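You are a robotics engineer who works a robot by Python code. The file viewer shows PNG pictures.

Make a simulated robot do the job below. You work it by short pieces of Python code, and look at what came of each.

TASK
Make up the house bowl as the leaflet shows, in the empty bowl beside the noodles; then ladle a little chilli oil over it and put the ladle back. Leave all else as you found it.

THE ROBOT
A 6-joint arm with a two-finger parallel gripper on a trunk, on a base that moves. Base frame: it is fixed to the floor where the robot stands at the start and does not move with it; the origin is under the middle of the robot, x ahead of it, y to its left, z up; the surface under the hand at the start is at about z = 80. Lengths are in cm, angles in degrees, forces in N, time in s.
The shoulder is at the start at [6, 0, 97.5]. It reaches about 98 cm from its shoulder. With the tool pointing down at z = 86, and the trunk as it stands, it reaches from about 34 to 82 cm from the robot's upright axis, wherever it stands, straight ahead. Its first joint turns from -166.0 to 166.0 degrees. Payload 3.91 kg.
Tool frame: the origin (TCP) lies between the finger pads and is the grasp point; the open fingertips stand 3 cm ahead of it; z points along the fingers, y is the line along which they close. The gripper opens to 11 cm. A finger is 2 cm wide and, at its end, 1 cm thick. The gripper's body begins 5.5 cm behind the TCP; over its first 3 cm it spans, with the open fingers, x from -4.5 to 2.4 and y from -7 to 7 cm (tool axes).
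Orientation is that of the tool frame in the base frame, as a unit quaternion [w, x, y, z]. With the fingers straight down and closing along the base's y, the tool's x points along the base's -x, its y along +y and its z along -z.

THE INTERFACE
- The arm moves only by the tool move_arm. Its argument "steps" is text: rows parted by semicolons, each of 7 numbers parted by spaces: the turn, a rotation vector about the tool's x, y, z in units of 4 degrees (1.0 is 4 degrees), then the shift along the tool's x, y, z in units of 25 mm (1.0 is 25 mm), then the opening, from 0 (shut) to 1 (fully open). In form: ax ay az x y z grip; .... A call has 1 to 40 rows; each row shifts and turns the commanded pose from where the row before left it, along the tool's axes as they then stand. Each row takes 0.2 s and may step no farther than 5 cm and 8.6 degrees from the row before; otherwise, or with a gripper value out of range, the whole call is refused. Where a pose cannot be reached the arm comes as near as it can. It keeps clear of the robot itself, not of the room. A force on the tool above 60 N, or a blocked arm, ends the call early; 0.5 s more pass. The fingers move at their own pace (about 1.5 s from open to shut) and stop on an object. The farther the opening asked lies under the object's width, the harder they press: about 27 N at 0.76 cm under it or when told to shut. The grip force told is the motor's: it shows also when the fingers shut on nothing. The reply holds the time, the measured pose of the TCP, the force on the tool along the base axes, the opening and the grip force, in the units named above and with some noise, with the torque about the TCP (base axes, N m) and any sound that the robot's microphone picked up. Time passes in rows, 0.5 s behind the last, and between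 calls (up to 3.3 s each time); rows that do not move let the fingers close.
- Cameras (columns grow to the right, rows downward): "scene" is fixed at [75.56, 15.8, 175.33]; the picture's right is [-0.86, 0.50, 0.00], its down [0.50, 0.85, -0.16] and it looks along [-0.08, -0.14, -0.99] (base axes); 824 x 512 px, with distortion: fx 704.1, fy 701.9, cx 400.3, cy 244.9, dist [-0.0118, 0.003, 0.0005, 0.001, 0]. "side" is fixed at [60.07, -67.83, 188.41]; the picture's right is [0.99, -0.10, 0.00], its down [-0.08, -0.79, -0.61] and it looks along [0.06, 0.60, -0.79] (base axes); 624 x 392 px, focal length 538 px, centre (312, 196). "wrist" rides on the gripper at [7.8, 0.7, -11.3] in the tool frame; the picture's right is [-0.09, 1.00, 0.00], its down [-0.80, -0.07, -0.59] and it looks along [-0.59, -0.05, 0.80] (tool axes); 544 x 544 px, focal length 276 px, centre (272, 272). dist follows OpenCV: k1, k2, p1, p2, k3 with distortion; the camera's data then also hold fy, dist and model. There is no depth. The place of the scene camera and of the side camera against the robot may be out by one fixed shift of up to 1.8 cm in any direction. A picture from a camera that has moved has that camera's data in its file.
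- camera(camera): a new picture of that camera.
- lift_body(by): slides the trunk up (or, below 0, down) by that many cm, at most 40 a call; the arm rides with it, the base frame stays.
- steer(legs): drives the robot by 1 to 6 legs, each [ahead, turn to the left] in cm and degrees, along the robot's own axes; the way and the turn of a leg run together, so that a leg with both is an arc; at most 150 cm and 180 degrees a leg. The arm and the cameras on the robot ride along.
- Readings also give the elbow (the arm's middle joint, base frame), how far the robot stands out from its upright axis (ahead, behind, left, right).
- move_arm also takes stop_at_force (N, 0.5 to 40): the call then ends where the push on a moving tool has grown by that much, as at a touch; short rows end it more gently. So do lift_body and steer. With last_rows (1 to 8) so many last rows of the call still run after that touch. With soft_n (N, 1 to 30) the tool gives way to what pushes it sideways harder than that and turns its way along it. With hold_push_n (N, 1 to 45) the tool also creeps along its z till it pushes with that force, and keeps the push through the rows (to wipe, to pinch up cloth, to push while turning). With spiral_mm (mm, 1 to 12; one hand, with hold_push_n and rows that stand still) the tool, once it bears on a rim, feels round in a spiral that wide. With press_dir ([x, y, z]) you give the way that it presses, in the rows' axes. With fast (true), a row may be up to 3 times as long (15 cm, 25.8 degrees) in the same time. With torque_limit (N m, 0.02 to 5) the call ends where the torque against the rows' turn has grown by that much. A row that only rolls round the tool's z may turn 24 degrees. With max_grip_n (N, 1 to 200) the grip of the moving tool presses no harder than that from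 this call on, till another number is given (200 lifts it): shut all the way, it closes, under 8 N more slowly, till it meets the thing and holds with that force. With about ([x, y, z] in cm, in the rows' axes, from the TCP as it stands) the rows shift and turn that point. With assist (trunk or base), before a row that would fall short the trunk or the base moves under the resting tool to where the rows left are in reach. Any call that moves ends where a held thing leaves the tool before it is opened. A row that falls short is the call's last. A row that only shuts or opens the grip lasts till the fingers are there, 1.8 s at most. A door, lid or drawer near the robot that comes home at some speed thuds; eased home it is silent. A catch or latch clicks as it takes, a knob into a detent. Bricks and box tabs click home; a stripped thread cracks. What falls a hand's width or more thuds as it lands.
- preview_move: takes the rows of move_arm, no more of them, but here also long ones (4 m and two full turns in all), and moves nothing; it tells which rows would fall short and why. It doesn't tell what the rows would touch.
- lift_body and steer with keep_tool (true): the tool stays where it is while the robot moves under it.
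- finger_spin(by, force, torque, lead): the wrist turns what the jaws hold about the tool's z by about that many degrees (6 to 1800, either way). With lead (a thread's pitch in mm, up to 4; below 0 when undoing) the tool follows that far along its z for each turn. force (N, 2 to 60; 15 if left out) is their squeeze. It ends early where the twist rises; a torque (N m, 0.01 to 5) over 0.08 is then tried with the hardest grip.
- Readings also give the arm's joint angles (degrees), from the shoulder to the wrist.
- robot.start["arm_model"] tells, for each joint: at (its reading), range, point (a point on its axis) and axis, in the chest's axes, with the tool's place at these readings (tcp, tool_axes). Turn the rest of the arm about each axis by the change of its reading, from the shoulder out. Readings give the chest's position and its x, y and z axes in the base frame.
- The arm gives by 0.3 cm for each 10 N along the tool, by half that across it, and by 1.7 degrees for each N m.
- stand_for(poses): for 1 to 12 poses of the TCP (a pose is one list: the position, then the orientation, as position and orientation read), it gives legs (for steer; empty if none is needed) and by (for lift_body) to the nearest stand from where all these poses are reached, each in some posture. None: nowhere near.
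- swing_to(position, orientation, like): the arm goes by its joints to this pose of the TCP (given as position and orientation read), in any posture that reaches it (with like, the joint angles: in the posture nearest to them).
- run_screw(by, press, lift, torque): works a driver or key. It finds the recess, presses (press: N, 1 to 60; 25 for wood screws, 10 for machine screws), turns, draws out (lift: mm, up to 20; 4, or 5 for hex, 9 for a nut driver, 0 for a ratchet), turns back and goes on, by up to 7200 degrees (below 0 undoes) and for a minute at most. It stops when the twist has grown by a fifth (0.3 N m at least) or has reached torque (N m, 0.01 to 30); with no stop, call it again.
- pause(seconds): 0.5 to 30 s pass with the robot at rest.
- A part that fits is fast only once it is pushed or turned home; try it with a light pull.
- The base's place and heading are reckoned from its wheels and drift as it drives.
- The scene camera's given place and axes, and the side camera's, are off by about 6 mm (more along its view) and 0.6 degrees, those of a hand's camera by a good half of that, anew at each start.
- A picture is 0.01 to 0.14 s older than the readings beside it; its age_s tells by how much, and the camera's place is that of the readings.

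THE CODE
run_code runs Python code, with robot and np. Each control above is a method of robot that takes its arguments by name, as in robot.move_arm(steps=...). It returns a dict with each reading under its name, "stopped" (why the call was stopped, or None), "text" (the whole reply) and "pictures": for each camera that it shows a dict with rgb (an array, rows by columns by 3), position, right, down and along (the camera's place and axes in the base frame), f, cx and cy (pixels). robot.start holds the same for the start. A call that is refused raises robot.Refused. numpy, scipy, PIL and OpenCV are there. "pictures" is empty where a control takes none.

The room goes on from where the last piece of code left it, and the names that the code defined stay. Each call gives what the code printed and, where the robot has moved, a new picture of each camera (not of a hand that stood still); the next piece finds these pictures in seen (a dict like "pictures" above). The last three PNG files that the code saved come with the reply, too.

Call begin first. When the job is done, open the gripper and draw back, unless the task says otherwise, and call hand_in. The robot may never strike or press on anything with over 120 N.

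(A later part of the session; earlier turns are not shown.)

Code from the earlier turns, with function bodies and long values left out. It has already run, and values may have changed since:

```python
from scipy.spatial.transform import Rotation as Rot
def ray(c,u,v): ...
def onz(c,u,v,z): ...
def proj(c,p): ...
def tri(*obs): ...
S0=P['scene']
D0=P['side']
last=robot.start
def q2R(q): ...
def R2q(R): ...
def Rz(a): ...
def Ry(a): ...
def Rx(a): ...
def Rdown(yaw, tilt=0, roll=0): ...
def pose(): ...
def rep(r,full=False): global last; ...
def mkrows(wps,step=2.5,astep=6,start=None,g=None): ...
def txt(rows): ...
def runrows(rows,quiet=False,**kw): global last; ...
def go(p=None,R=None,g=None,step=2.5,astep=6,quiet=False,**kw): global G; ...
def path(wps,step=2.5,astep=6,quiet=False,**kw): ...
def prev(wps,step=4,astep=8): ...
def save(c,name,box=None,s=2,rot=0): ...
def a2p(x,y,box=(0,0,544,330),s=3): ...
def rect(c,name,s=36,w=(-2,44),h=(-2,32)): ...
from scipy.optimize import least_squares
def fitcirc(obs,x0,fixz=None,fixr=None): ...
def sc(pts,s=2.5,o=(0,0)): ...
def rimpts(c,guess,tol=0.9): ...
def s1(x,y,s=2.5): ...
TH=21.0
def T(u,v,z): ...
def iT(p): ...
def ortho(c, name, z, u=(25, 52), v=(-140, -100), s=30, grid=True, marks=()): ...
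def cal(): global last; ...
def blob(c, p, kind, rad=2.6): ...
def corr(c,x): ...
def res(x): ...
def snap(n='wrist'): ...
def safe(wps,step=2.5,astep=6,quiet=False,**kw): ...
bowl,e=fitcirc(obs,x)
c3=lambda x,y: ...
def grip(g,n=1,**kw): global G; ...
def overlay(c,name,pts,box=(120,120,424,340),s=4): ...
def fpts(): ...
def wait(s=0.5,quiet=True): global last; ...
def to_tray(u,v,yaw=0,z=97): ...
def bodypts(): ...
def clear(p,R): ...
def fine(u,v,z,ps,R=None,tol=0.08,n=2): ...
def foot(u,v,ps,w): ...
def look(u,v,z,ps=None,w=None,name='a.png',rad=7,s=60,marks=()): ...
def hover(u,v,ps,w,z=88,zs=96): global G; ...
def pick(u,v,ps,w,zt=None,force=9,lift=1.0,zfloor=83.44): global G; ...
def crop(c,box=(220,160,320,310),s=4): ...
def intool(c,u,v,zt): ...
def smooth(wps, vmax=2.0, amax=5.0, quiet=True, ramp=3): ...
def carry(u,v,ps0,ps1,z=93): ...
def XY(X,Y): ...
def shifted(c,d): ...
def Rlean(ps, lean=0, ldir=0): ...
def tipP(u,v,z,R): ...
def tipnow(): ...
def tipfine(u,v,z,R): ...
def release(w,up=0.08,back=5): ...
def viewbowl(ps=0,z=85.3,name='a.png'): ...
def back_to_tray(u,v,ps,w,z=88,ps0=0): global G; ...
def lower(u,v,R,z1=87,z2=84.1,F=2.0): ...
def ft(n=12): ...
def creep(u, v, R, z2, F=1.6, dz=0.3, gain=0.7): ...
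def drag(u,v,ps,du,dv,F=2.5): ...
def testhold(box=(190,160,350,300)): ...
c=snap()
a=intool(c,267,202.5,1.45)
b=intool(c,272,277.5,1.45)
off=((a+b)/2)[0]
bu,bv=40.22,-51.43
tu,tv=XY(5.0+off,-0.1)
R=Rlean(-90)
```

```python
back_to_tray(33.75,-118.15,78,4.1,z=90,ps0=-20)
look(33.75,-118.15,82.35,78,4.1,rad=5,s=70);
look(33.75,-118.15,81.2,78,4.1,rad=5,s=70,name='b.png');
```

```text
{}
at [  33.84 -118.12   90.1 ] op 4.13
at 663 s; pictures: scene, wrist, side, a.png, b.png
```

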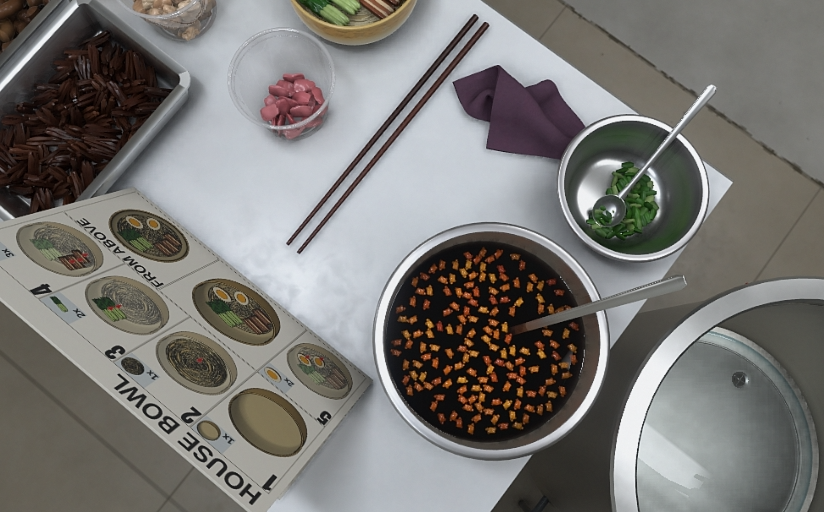

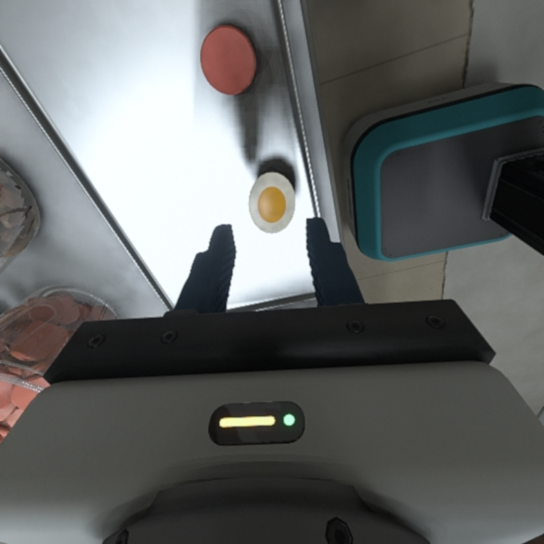

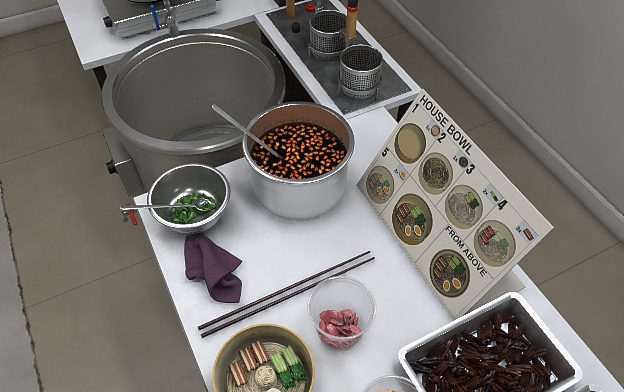

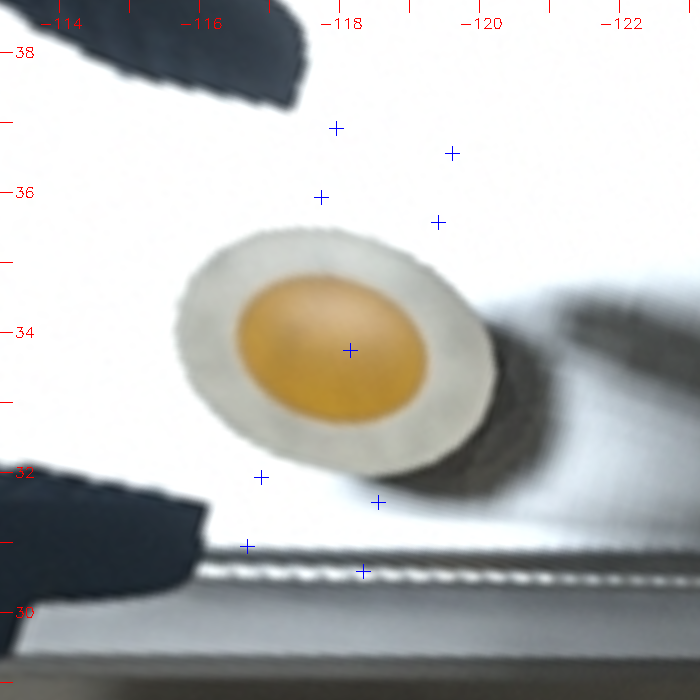

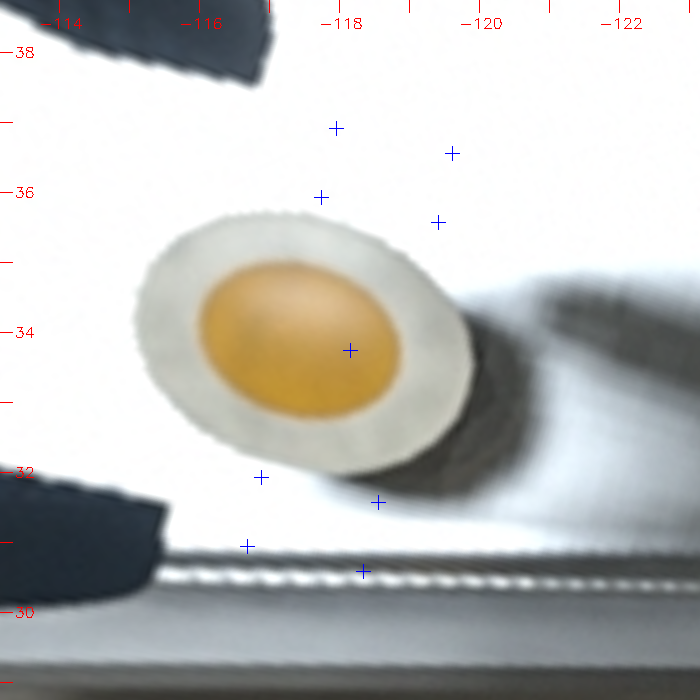

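```python
if pick(33.73,-117.95,73,4.5,zt=84.4,force=5,lift=0):
    z0=last['position'][2]; R=Rdown(TH+73)
    go(T(33.73,-117.95,z0+0.4),R,step=0.2); 
    go(T(38,-118.5,z0+0.4),R,step=0.4); wait()
    save(snap(),'b.png',(190,160,350,300),4)
    r=safe([(T(38,-118.5,z0-0.2),R)],step=0.12,stop_at_force=2,quiet=True); wait(); print(z0,iT(last['position']))
    release(4.7,up=0,back=5); wait()
    look(38,-118.5,82.35,73,4.7,rad=5,s=70)
```

```text
at [  33.6  -117.98   86.53] op 4.53
down [  33.79 -117.78   84.67] [-0.13, -0.11, -0.12]
grip 3.33 6.5 [  33.8  -117.74   84.65] [-0.35, 0.1, 0.03]
t 672.7 p [73.84, -98.24, 85.0] z [ 0. -0. -1.] y [-1.   -0.07 -0.  ] F [-0.1, -0.3, -0.7] T [0.0, 0.03, 0.0] op 3.33 ff 6.8 J [40.6, 40.8, 0.0, 108.7, -0.2, 30.3, -116.6] stop None
   | joints allow a turn about the tool's z of: [290.0, -50.0]
t 675.5 p [77.96, -96.99, 85.01] z [ 0. -0. -1.] y [-1.   -0.07 -0.  ] F [0.5, 0.4, 0.0] T [0.01, 0.0, -0.03] op 3.33 ff 7.0 J [37.8, 43.7, 0.0, 101.7, -0.3, 34.3, -113.2] stop None
   | joints allow a turn about the tool's z of: [280.0, -60.0]
t 677.7 p [77.87, -96.83, 84.63] z [-0.01  0.   -1.  ] y [-1.   -0.07  0.01] F [0.3, -1.1, 0.8] T [-0.01, -0.01, -0.01] op 3.33 ff 6.6 J [37.8, 44.5, 0.0, 101.3, -0.1, 34.5, -113.3] stop stopped in row 5: the force on the tool changed by as much as was asked; the commanded pose now lies on the row's line, as far along as the tool got
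   | joints allow a turn about the tool's z of: [280.0, -60.0]
   | stopped in row 5: the force on the tool changed by as much as was asked; the commanded pose now lies on the row's line, as far along as the tool got
84.65 [  38.   -118.3    84.63]
open 4.72 [-0.05, -0.06, -0.12]
at 682 s; pictures: scene, wrist, side, b.png, a.png
```

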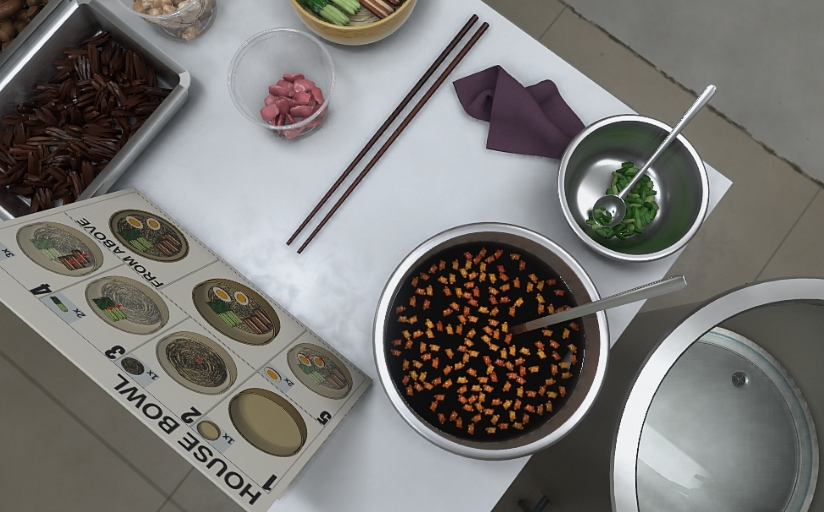

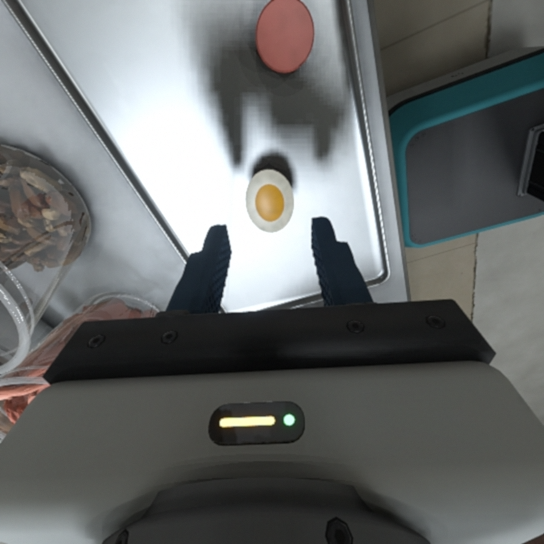

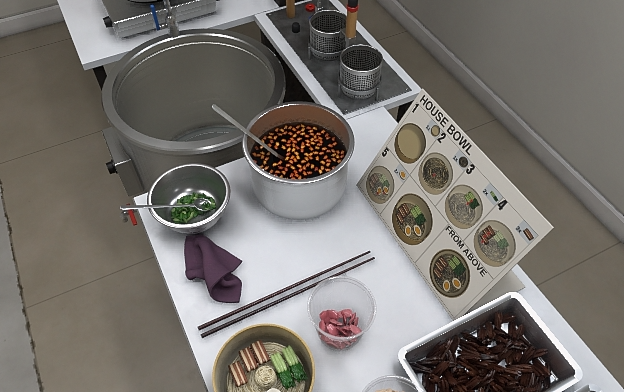

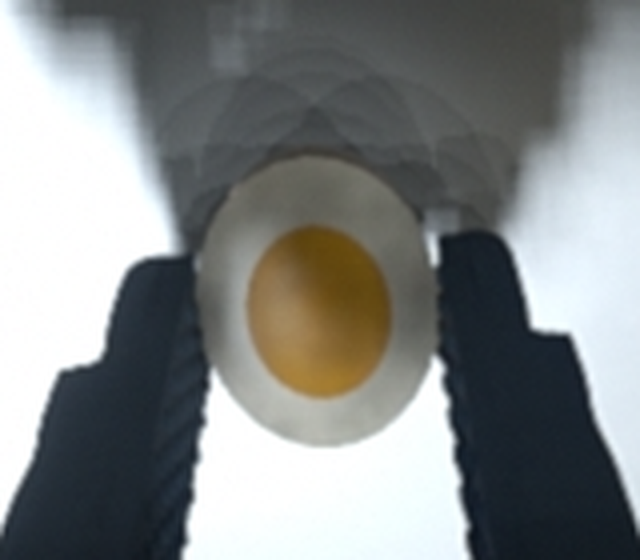

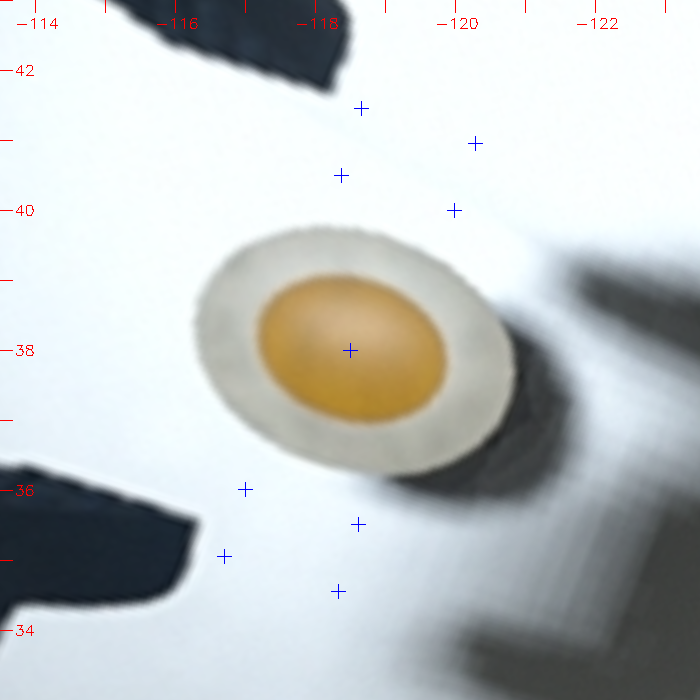

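```python
if pick(38.0,-118.56,73,4.7,zt=83.8,force=5): testhold()
```

```text
at [  38.2  -118.58   86.09] op 4.72
down [  37.98 -118.36   83.88] [-0.15, 0.32, 0.14]
grip 3.35 6.1 [  38.03 -118.38   83.89] [0.37, 0.24, -0.34]
t 694.3 p [77.84, -96.87, 84.91] z [-0. -0. -1.] y [-1.   -0.07  0.  ] F [-0.2, 0.6, -0.3] T [0.01, -0.04, 0.02] op 3.35 ff 6.0 J [37.7, 44.0, 0.0, 101.8, -0.3, 34.3, -113.3] stop None
   | mean force: [-0.09, 0.07, -0.22]
3.35 5.1
at 698 s; pictures: scene, wrist, side, a.png
```

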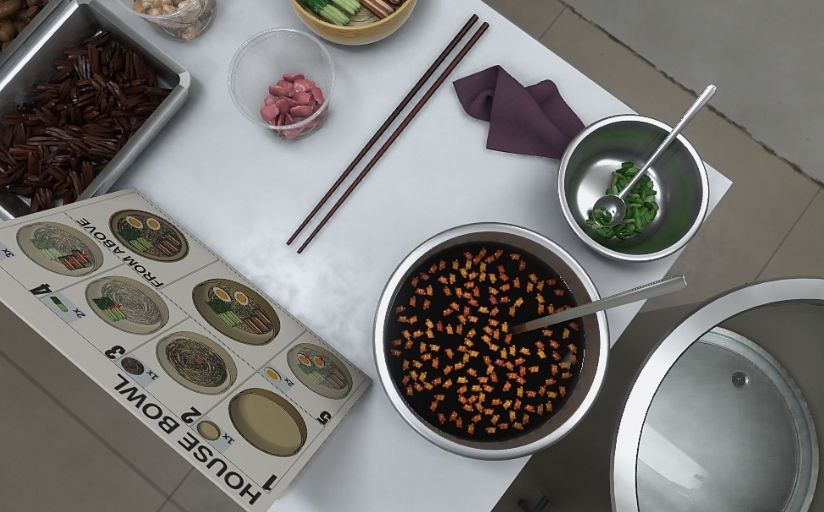

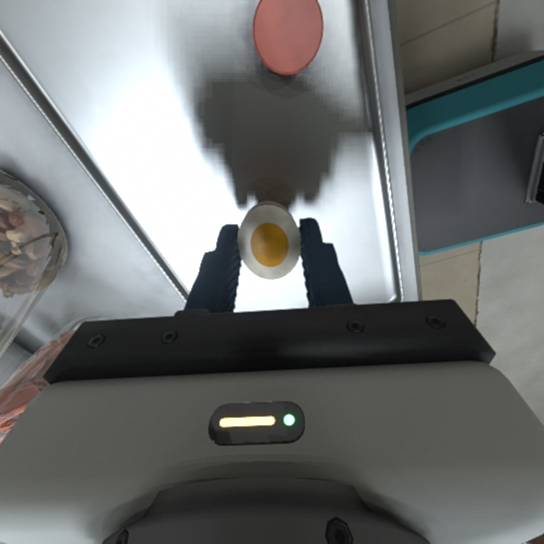

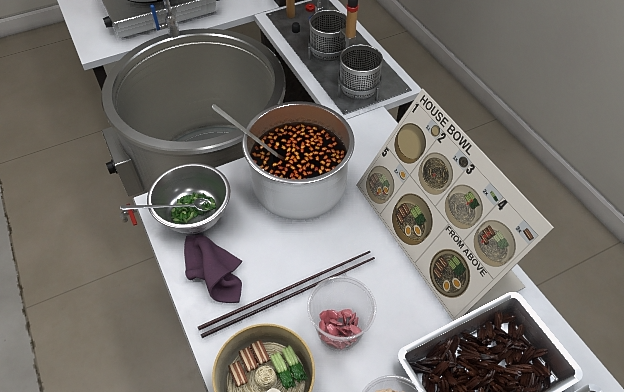

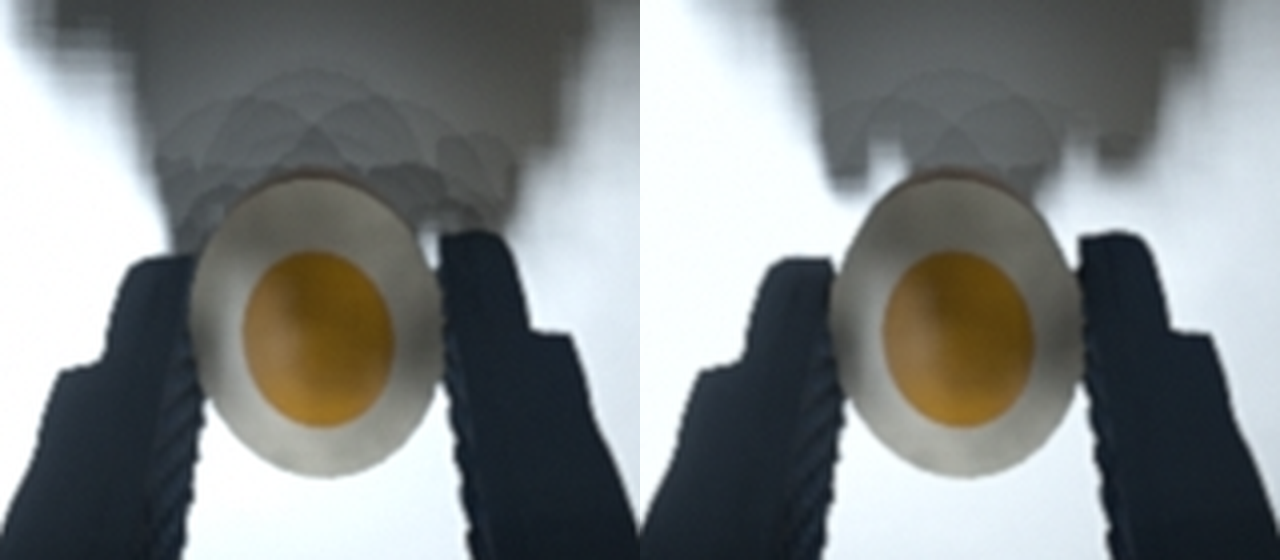

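```python
tu,tv=XY(2.68,-4.55)
carry(tu,tv,73,35,z=92.5)
look(bu-2,bv-2,86.2,rad=8,s=55,marks=foot(tu,tv,35,3.9));
```

```text
at [ 35.71 -54.03  92.44] op 3.35
at 713 s; pictures: scene, wrist, side, a.png
```

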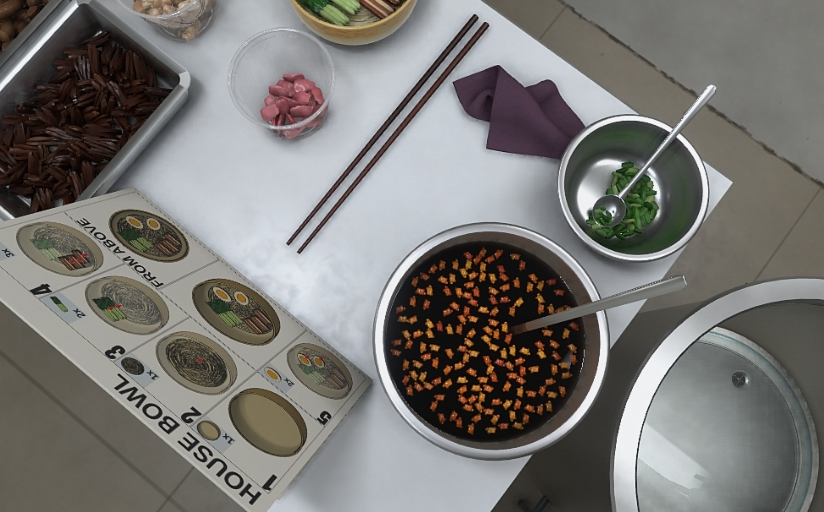

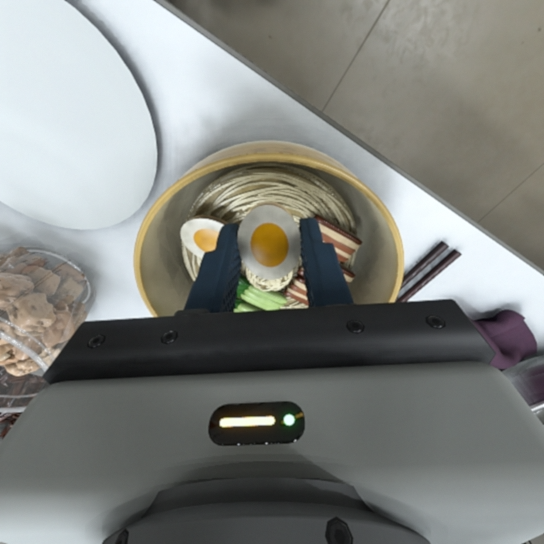

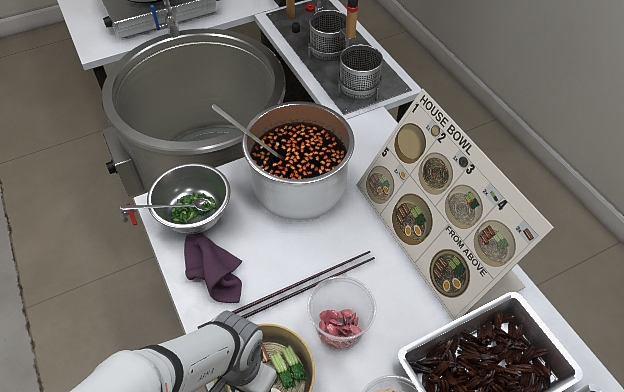

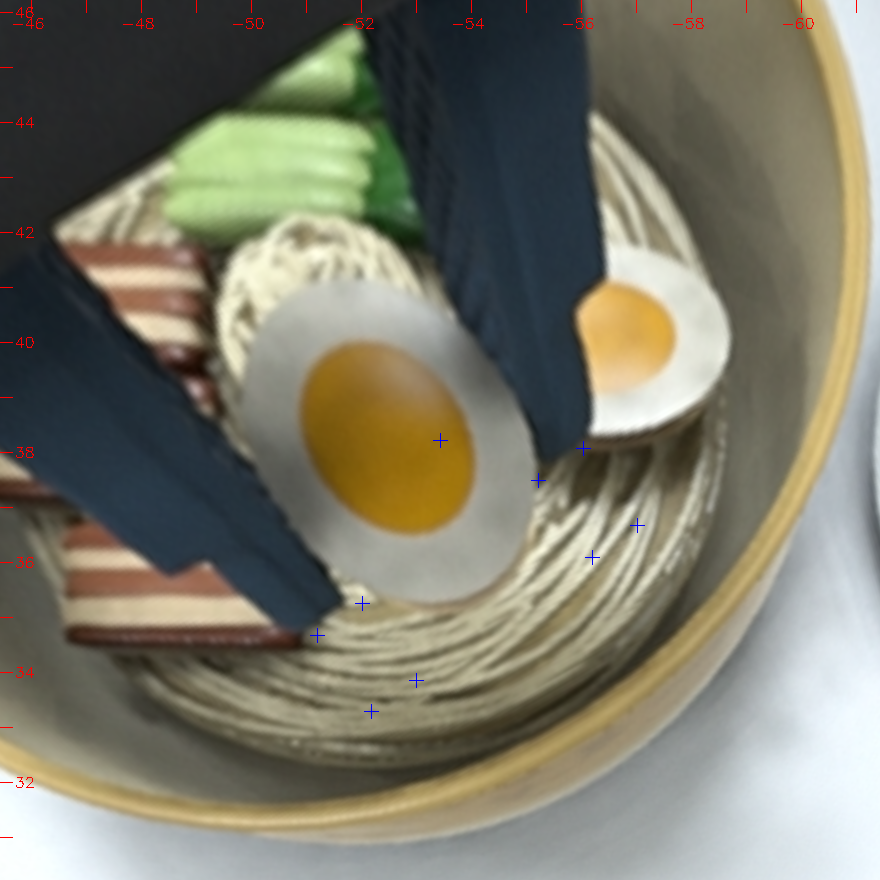

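```python
R=Rlean(35)
r=lower(35.6,-54.1,R,z1=87.3,z2=84.55)
if tipnow()[2]<85.15:
    release(3.9,up=0); BW=viewbowl(0,z=85.7)
```

```text
at [ 35.73 -54.06  90.33] op 3.35
tip [ 35.73 -54.07  87.33]
t 721.1 p [52.76, -37.74, 87.66] z [ 0. -0. -1.] y [-0.83  0.56 -0.  ] F [-0.1, -0.9, 1.6] T [0.02, -0.02, -0.02] op 3.35 ff 5.3 J [-39.2, 35.4, 0.0, 113.7, -0.2, 31.0, 1.6] stop stopped in row 14: the force on the tool changed by as much as was asked; the commanded pose now lies on the row's line, as far along as the tool got
   | joints allow a turn about the tool's z of: [170.0, -170.0]
   | stopped in row 14: the force on the tool changed by as much as was asked; the commanded pose now lies on the row's line, as far along as the tool got
tip [ 35.73 -54.15  84.66] [0.17, 0.05, 0.59] op 3.35
open 3.96 [-0.04, -0.57, -0.05]
bowl [ 40.23 -51.45  88.27]
at 729 s; pictures: scene, wrist, side, a.png
```

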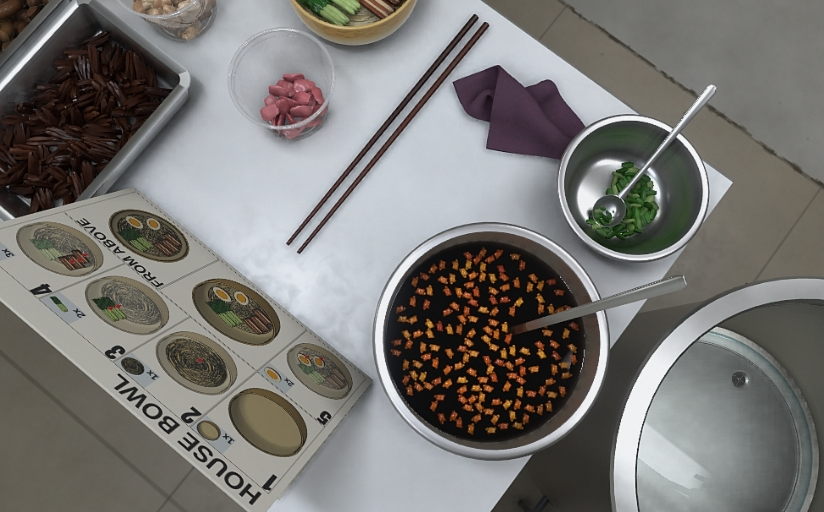

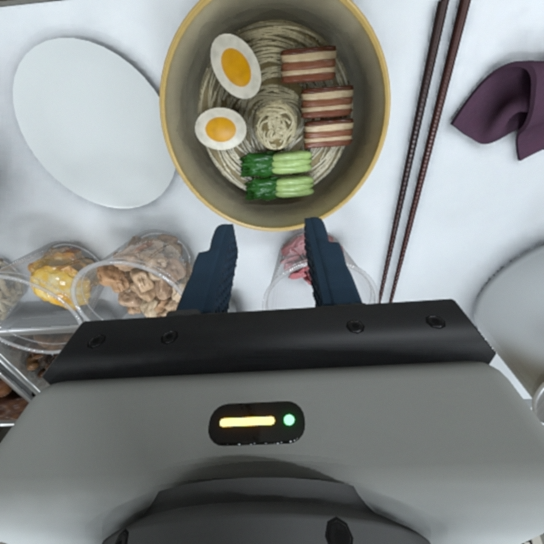

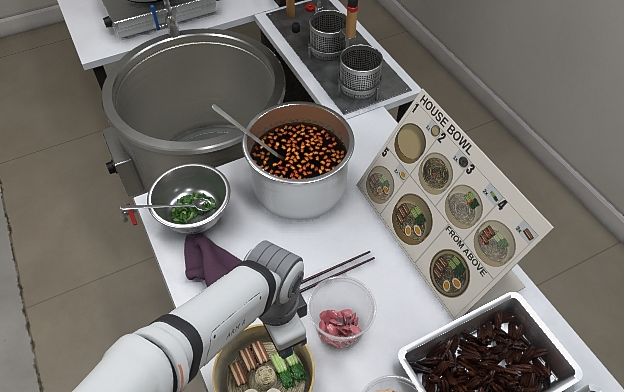

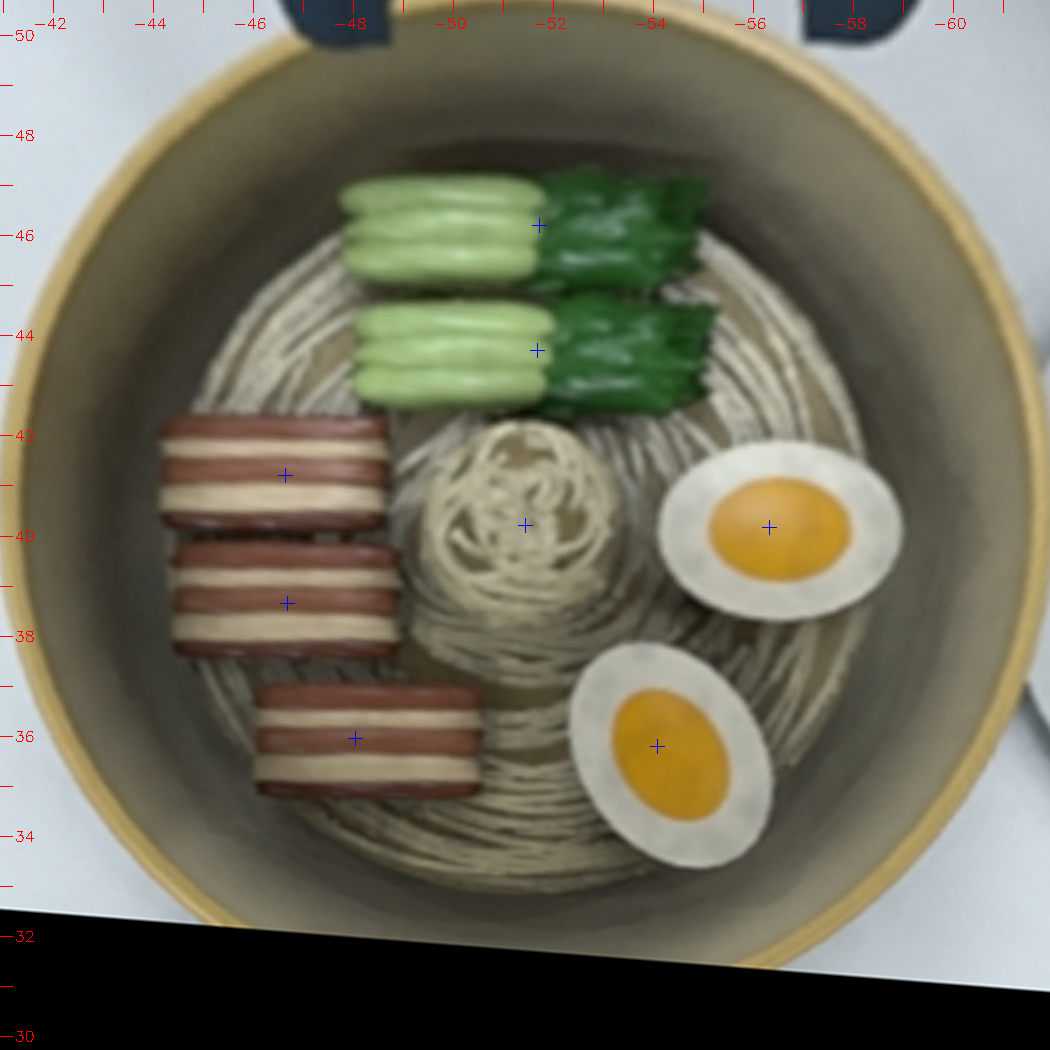

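```python
save(S0,'a.png',(350,200,720,480),4); save(D0,'b.png',(190,80,380,230),7)
pot,e=fitcirc([(S0,[(373,340),(490,222),(609,340),(490,460),(408,256),(574,256),(574,425),(408,425)]),(D0,[(243,142),(298,102),(355,142),(298,183)])],[65,20,96,13]); print(pot,iT(pot[:3]),e)
print('oil',fitcirc([(S0,[(386,340),(485,241),(586,340),(485,441)]),(D0,[(250,153),(298,122),(346,150)])],[65,20,90,12]))
print(tri((S0,685,283),(D0,213,105)),tri((S0,517,330),(D0,283,158)))
```

```text
[65.69 18.59 96.77 13.02] [67.99 -6.19 96.77] 0.1870396401271936
oil (array([65.54, 18.57, 90.83, 11.84]), np.float64(0.11559205322952341))
(array([ 47.09,  23.45, 105.  ]), array([0.14, 0.14])) (array([61.75, 19.59, 89.75]), array([0.26, 0.26]))
at 729 s; pictures: a.png, b.png
```

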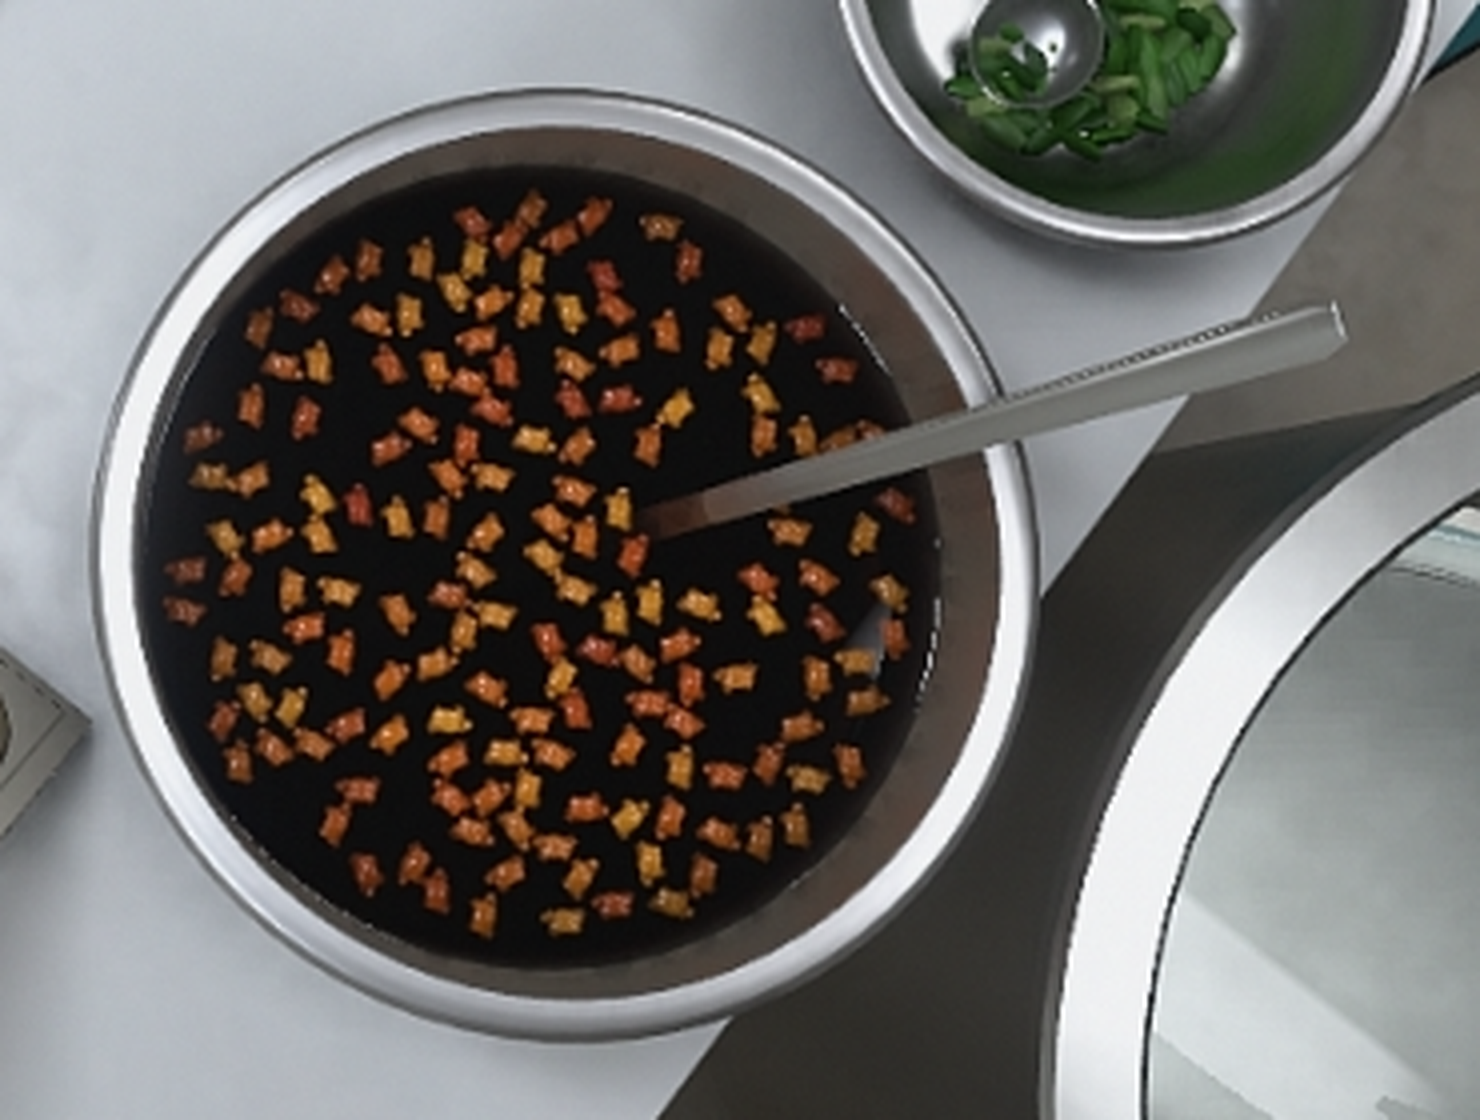

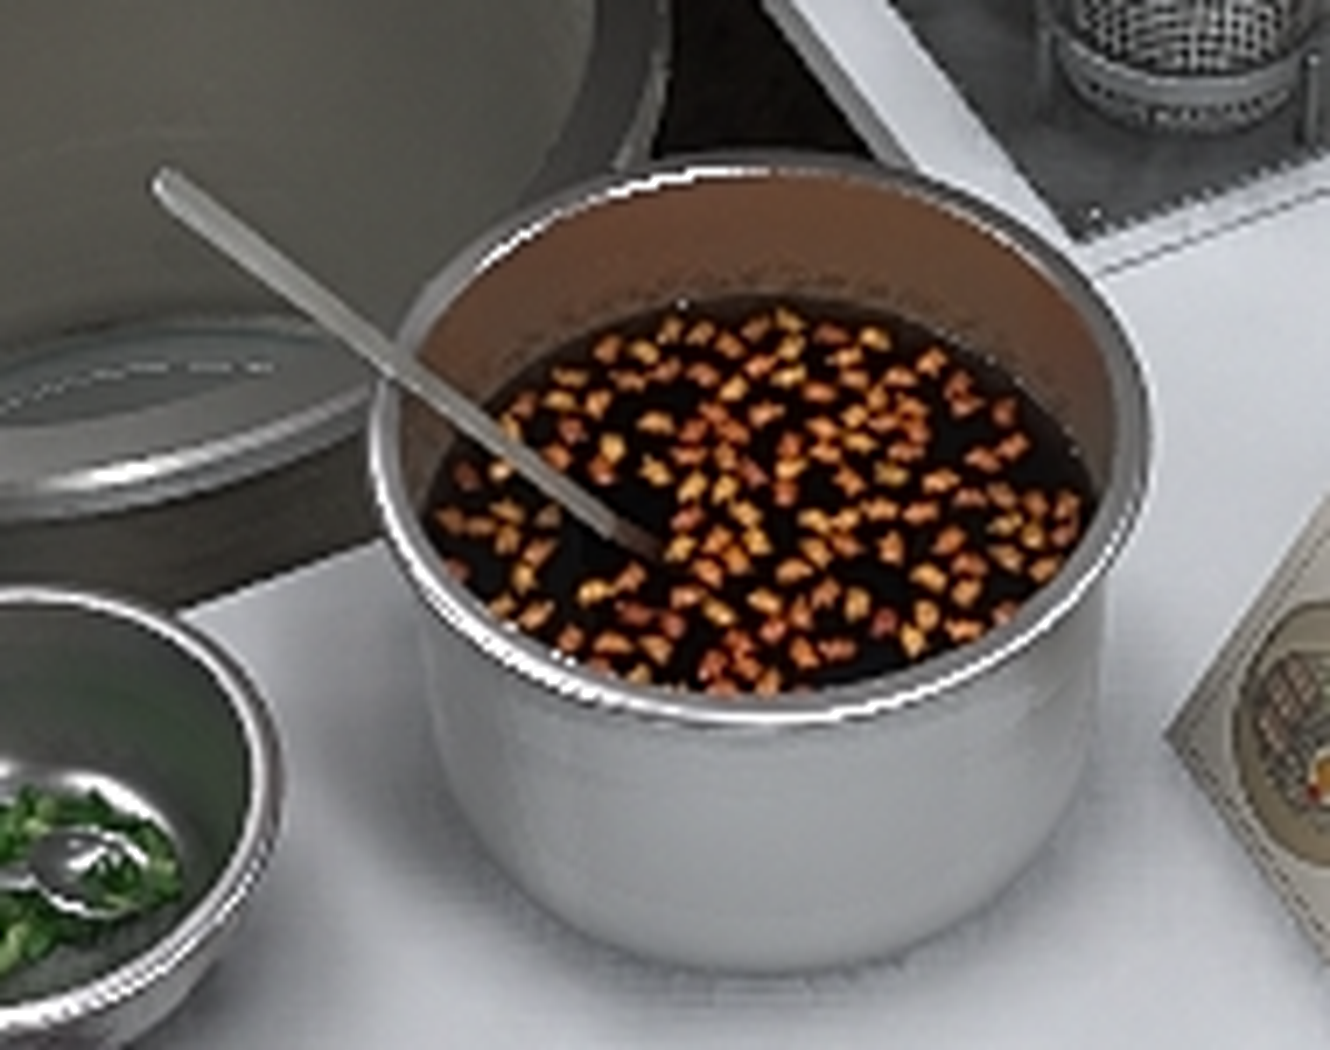

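```python
AM=robot.start['arm_model']; IDX=[0,1,3,4,5,6]
AT=np.array(AM['at']); PT=np.array(AM['point']); AX=np.array(AM['axis']); RG=np.array(AM['range'])
def fk(q7,allp=False):
    R=np.eye(3); t=np.zeros(3); pts=[]
    for i in IDX:
        a=AX[i]/np.linalg.norm(AX[i]); Ri=Rot.from_rotvec(a*np.radians(q7[i]-AT[i])).as_matrix()
        pts.append(R@PT[i]+t)
        t=t+R@(PT[i]-Ri@PT[i]); R=R@Ri
    p=R@np.array(AM['tcp'])+t; Rt=R@np.array(AM['tool_axes']).T
    return (p,Rt,pts) if allp else (p,Rt)
cp=np.array(last['chest position']); cR=np.array(last['chest axes']).T
p,R=fk(last['joint angles']); print(cp+cR@p,last['position'],np.abs(cR@R-pose()[1]).max())
def ik(p,R,q0):
    def f(x):
        q=np.zeros(7); q[IDX]=x; pp,RR=fk(q)
        return np.r_[pp-p,Rot.from_matrix(RR@R.T).as_rotvec()*30]
    s=least_squares(f,np.array(q0,float)[IDX],method='lm',max_nfev=200); q=np.zeros(7); q[IDX]=s.x
    return q,np.linalg.norm(s.fun)
def Rlad(head,el,kind):
    z=Rz(head)@np.array([np.cos(np.radians(el)),0,-np.sin(np.radians(el))]); s=Rz(head)@np.array([0,1.,0]); n=np.cross(z,s)
    y={'a':s,'a2':-s,'b':n,'b2':-n}[kind]
    return np.stack([np.cross(y,z),y,z],1)
H0=np.array([47.1,23.45,105.]); 
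def plan(base,kind,hb,L=26):
    cp=np.array([base[0],base[1],base[3]]); cR=Rz(base[2])
    R0=Rlad(-15,45,kind); tcp=H0+R0[:,2]*3.5; cup=tcp+R0[:,2]*L
    keys=[(cup-R0[:,2]*10,-15,45),(cup,-15,45),(cup+[-2,0,20],-15,45),(np.array([58,-10,104]),(hb-15)/2,45),(np.array([54,-32,96]),hb,45),(np.array([55,-33,93]),hb,75),(np.array([55,-33,93]),hb,105)]
    q=np.array([-20,0,0,110,0,40,{'a':0,'a2':170,'b':-90,'b2':90}[kind]],float); out=[]
    for i,k in enumerate(keys):
        for t in (np.linspace(0,1,5)[1:] if i else [1]):
            k0=keys[max(i-1,0)]; c=k0[0]+(k[0]-k0[0])*t; R=Rlad(k0[1]+(k[1]-k0[1])*t,k0[2]+(k[2]-k0[2])*t,kind)
            q,e=ik(cR.T@(c-R[:,2]*L-cp),cR.T@R,q)
        out.append(np.r_[q[IDX],e])
    return np.array(out)
for base in [(-9,0,0,90),(-4,-12,10,90),(-4,-12,10,100),(0,-22,21,95)]:
    print(base,iT([base[0],base[1],0])); print(plan(base,'b',-30).round(0))
```

```text
[ 59.3  -32.96 102.94] [59.52, -32.92, 102.96] 0.0017341592515347504
(-9, 0, 0, 90) [-8.4   3.23  0.  ]
[[ -42.    3.  102.  -45.   56. -194.    0.]
 [ -35.   11.  103.  -49.   45. -191.    0.]
 [ -36.    7.   76.  -36.   69. -214.    0.]
 [  -5.  -14.   98.  -23.   56. -236.    0.]
 [  29.  -12.  110.   -2.   38. -268.    0.]
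 [  30.   24.   51.   -0.   90. -270.    0.]
 [  30.   51.   11.    0.  120. -270.   13.]]
(-4, -12, 10, 90) [-8.03 -9.77  0.  ]
[[ -46.   10.   93.  -46.   67. -184.    0.]
 [ -38.   16.   96.  -50.   56. -182.    0.]
 [ -40.   13.   68.  -41.   79. -204.    0.]
 [ -18.  -16.  100.  -36.   68. -214.    0.]
 [  21.  -24.  119.  -19.   44. -242.    0.]
 [  31.    8.   74.   -2.   83. -261.    0.]
 [  34.   49.   11.    2.  129. -263.    6.]]
(-4, -12, 10, 100) [-8.03 -9.77  0.  ]
[[ -46.   14.  104.  -52.   58. -172.    0.]
 [ -38.   22.  105.  -59.   48. -167.    0.]
 [ -40.   12.   86.  -44.   67. -193.    0.]
 [ -18.  -17.  117.  -41.   56. -203.    0.]
 [  21.  -23.  133.  -28.   29. -231.    0.]
 [  31.    7.   91.   -3.   67. -260.    0.]
 [  34.   56.   11.    2.  127. -263.    2.]]
(0, -22, 21, 95) [ -7.88 -20.54   0.  ]
[[ -43.   20.   88.  -47.   71. -175.    0.]
 [ -36.   25.   91.  -51.   60. -172.    0.]
 [ -38.   20.   67.  -43.   81. -194.    0.]
 [ -25.  -14.  106.  -43.   73. -194.    0.]
 [   9.  -30.  130.  -38.   50. -211.    0.]
 [  31.   -2.   93.   -5.   74. -250.    0.]
 [  39.   40.   32.    4.  122. -256.    0.]]
at 729 s; pictures: none, as the robot has not moved
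```

```python
G=1.0
smooth([(T(40,-56,118),Rdown(TH+10)),(T(31,-80,124),Rdown(TH-2))],2.5)
rep(robot.steer(legs=[[0,92.5],[68,0],[0,-100]]),True)
```

```text
t 746.6 p [32.3, -3.93, 123.91] z [ 0.    0.01 -1.  ] y [-0.26  0.97  0.01] F [-0.1, 0.0, 0.3] T [0.0, 0.04, -0.02] op 11.02 ff 0.1 J [-7.2, -9.4, 0.0, 110.3, 0.3, 79.0, 6.3] stop None
   | time_s: 746.6
   | position: [32.3, -3.93, 123.91]
   | orientation: [0.001, -0.13, 0.991, 0.003]
   | wrist_force: [-0.1, 0.0, 0.3]
   | torque: [0.0, 0.04, -0.02]
   | opening: 11.02
   | finger_force: 0.1
   | joint angles: [-7.2, -9.4, 0.0, 110.3, 0.3, 79.0, 6.3]
   | elbow: [-2.43, -17.44, 147.55]
   | trunk travel left (down, up): [-50.2, 10.8]
   | robot x, y, heading: [-5.15, -18.21, 14.1]
   | stands out: [44.6, 26.0, 26.8, 26.3]
   | chest position: [-5.51, -18.09, 107.67]
   | chest axes: [[0.97, 0.2431, -0.0003], [-0.2431, 0.97, -0.0002], [0.0003, 0.0002, 1.0]]
at 747 s; pictures: scene, wrist, side
```

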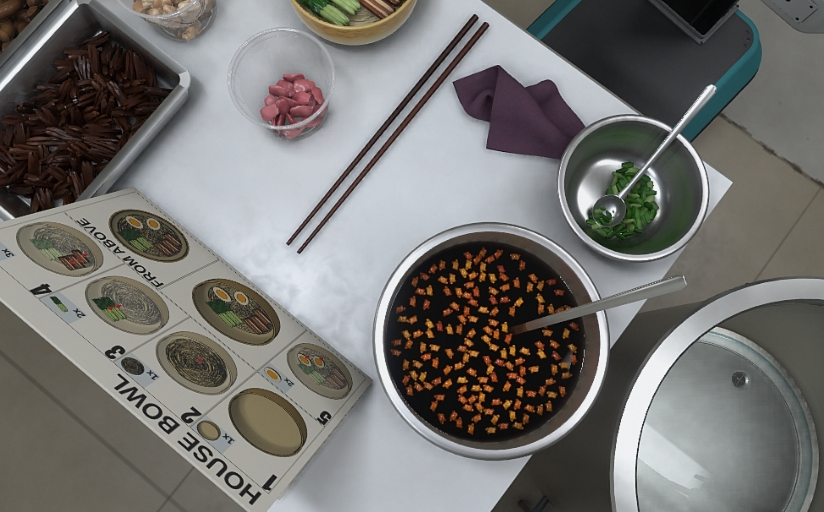

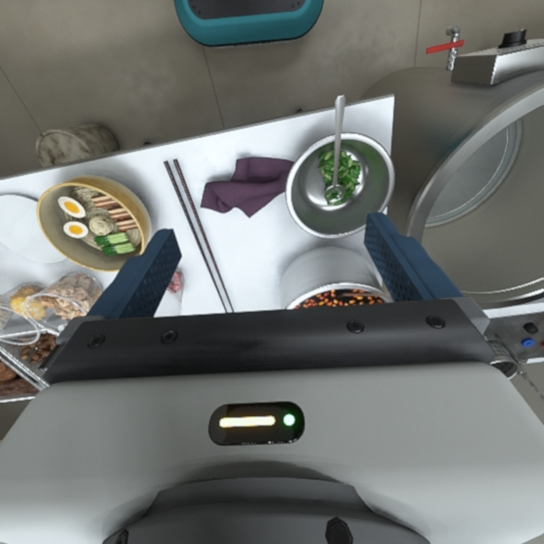

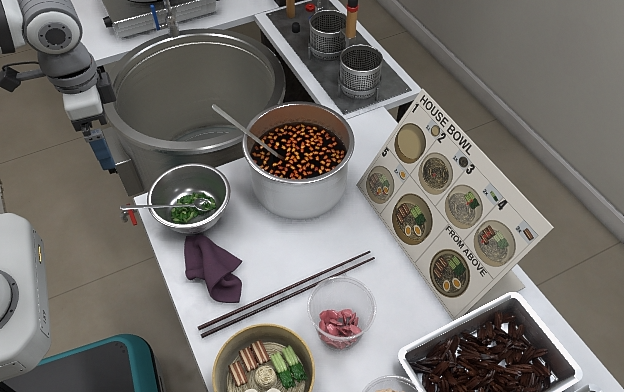

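```python
smooth([(T(43,-46,110),Rdown(TH-10)),(T(42,-51,104),Rdown(TH-10))],2.5); wait(); V1=snap()
smooth([(T(42,-40,108),Rdown(TH-40))],2.5); wait(); V2=snap()
obs=[(c,rimpts(c,bowl,2.5)) for c in (V1,V2)]
x,e=fitcirc(obs,bowl,fixz=88.26); obs=[(c,rimpts(c,np.r_[x[:2],88.26,x[3]],0.7)) for c in (V1,V2)]; bowl2,e=fitcirc(obs,x); print(bowl2,e)
smooth([(np.array([50,-10,122]),Rdown(10)),(np.array([54,8,118]),Rdown(55))],2.5); wait(); H1=snap()
smooth([(np.array([55,21,120]),Rdown(0))],2.5); wait(); H2=snap()
smooth([(np.array([50,32,118]),Rdown(-60))],2.5); wait(); H3=snap()
for c,n in ((H1,'a.png'),(H2,'b.png'),(H3,'c.png')): save(c,n,(0,0,544,330),2.5,0)
```

```text
[ 55.37 -34.18  88.69   9.17] 0.098650576196652
at 767 s; pictures: scene, wrist, side, a.png, b.png, c.png
```

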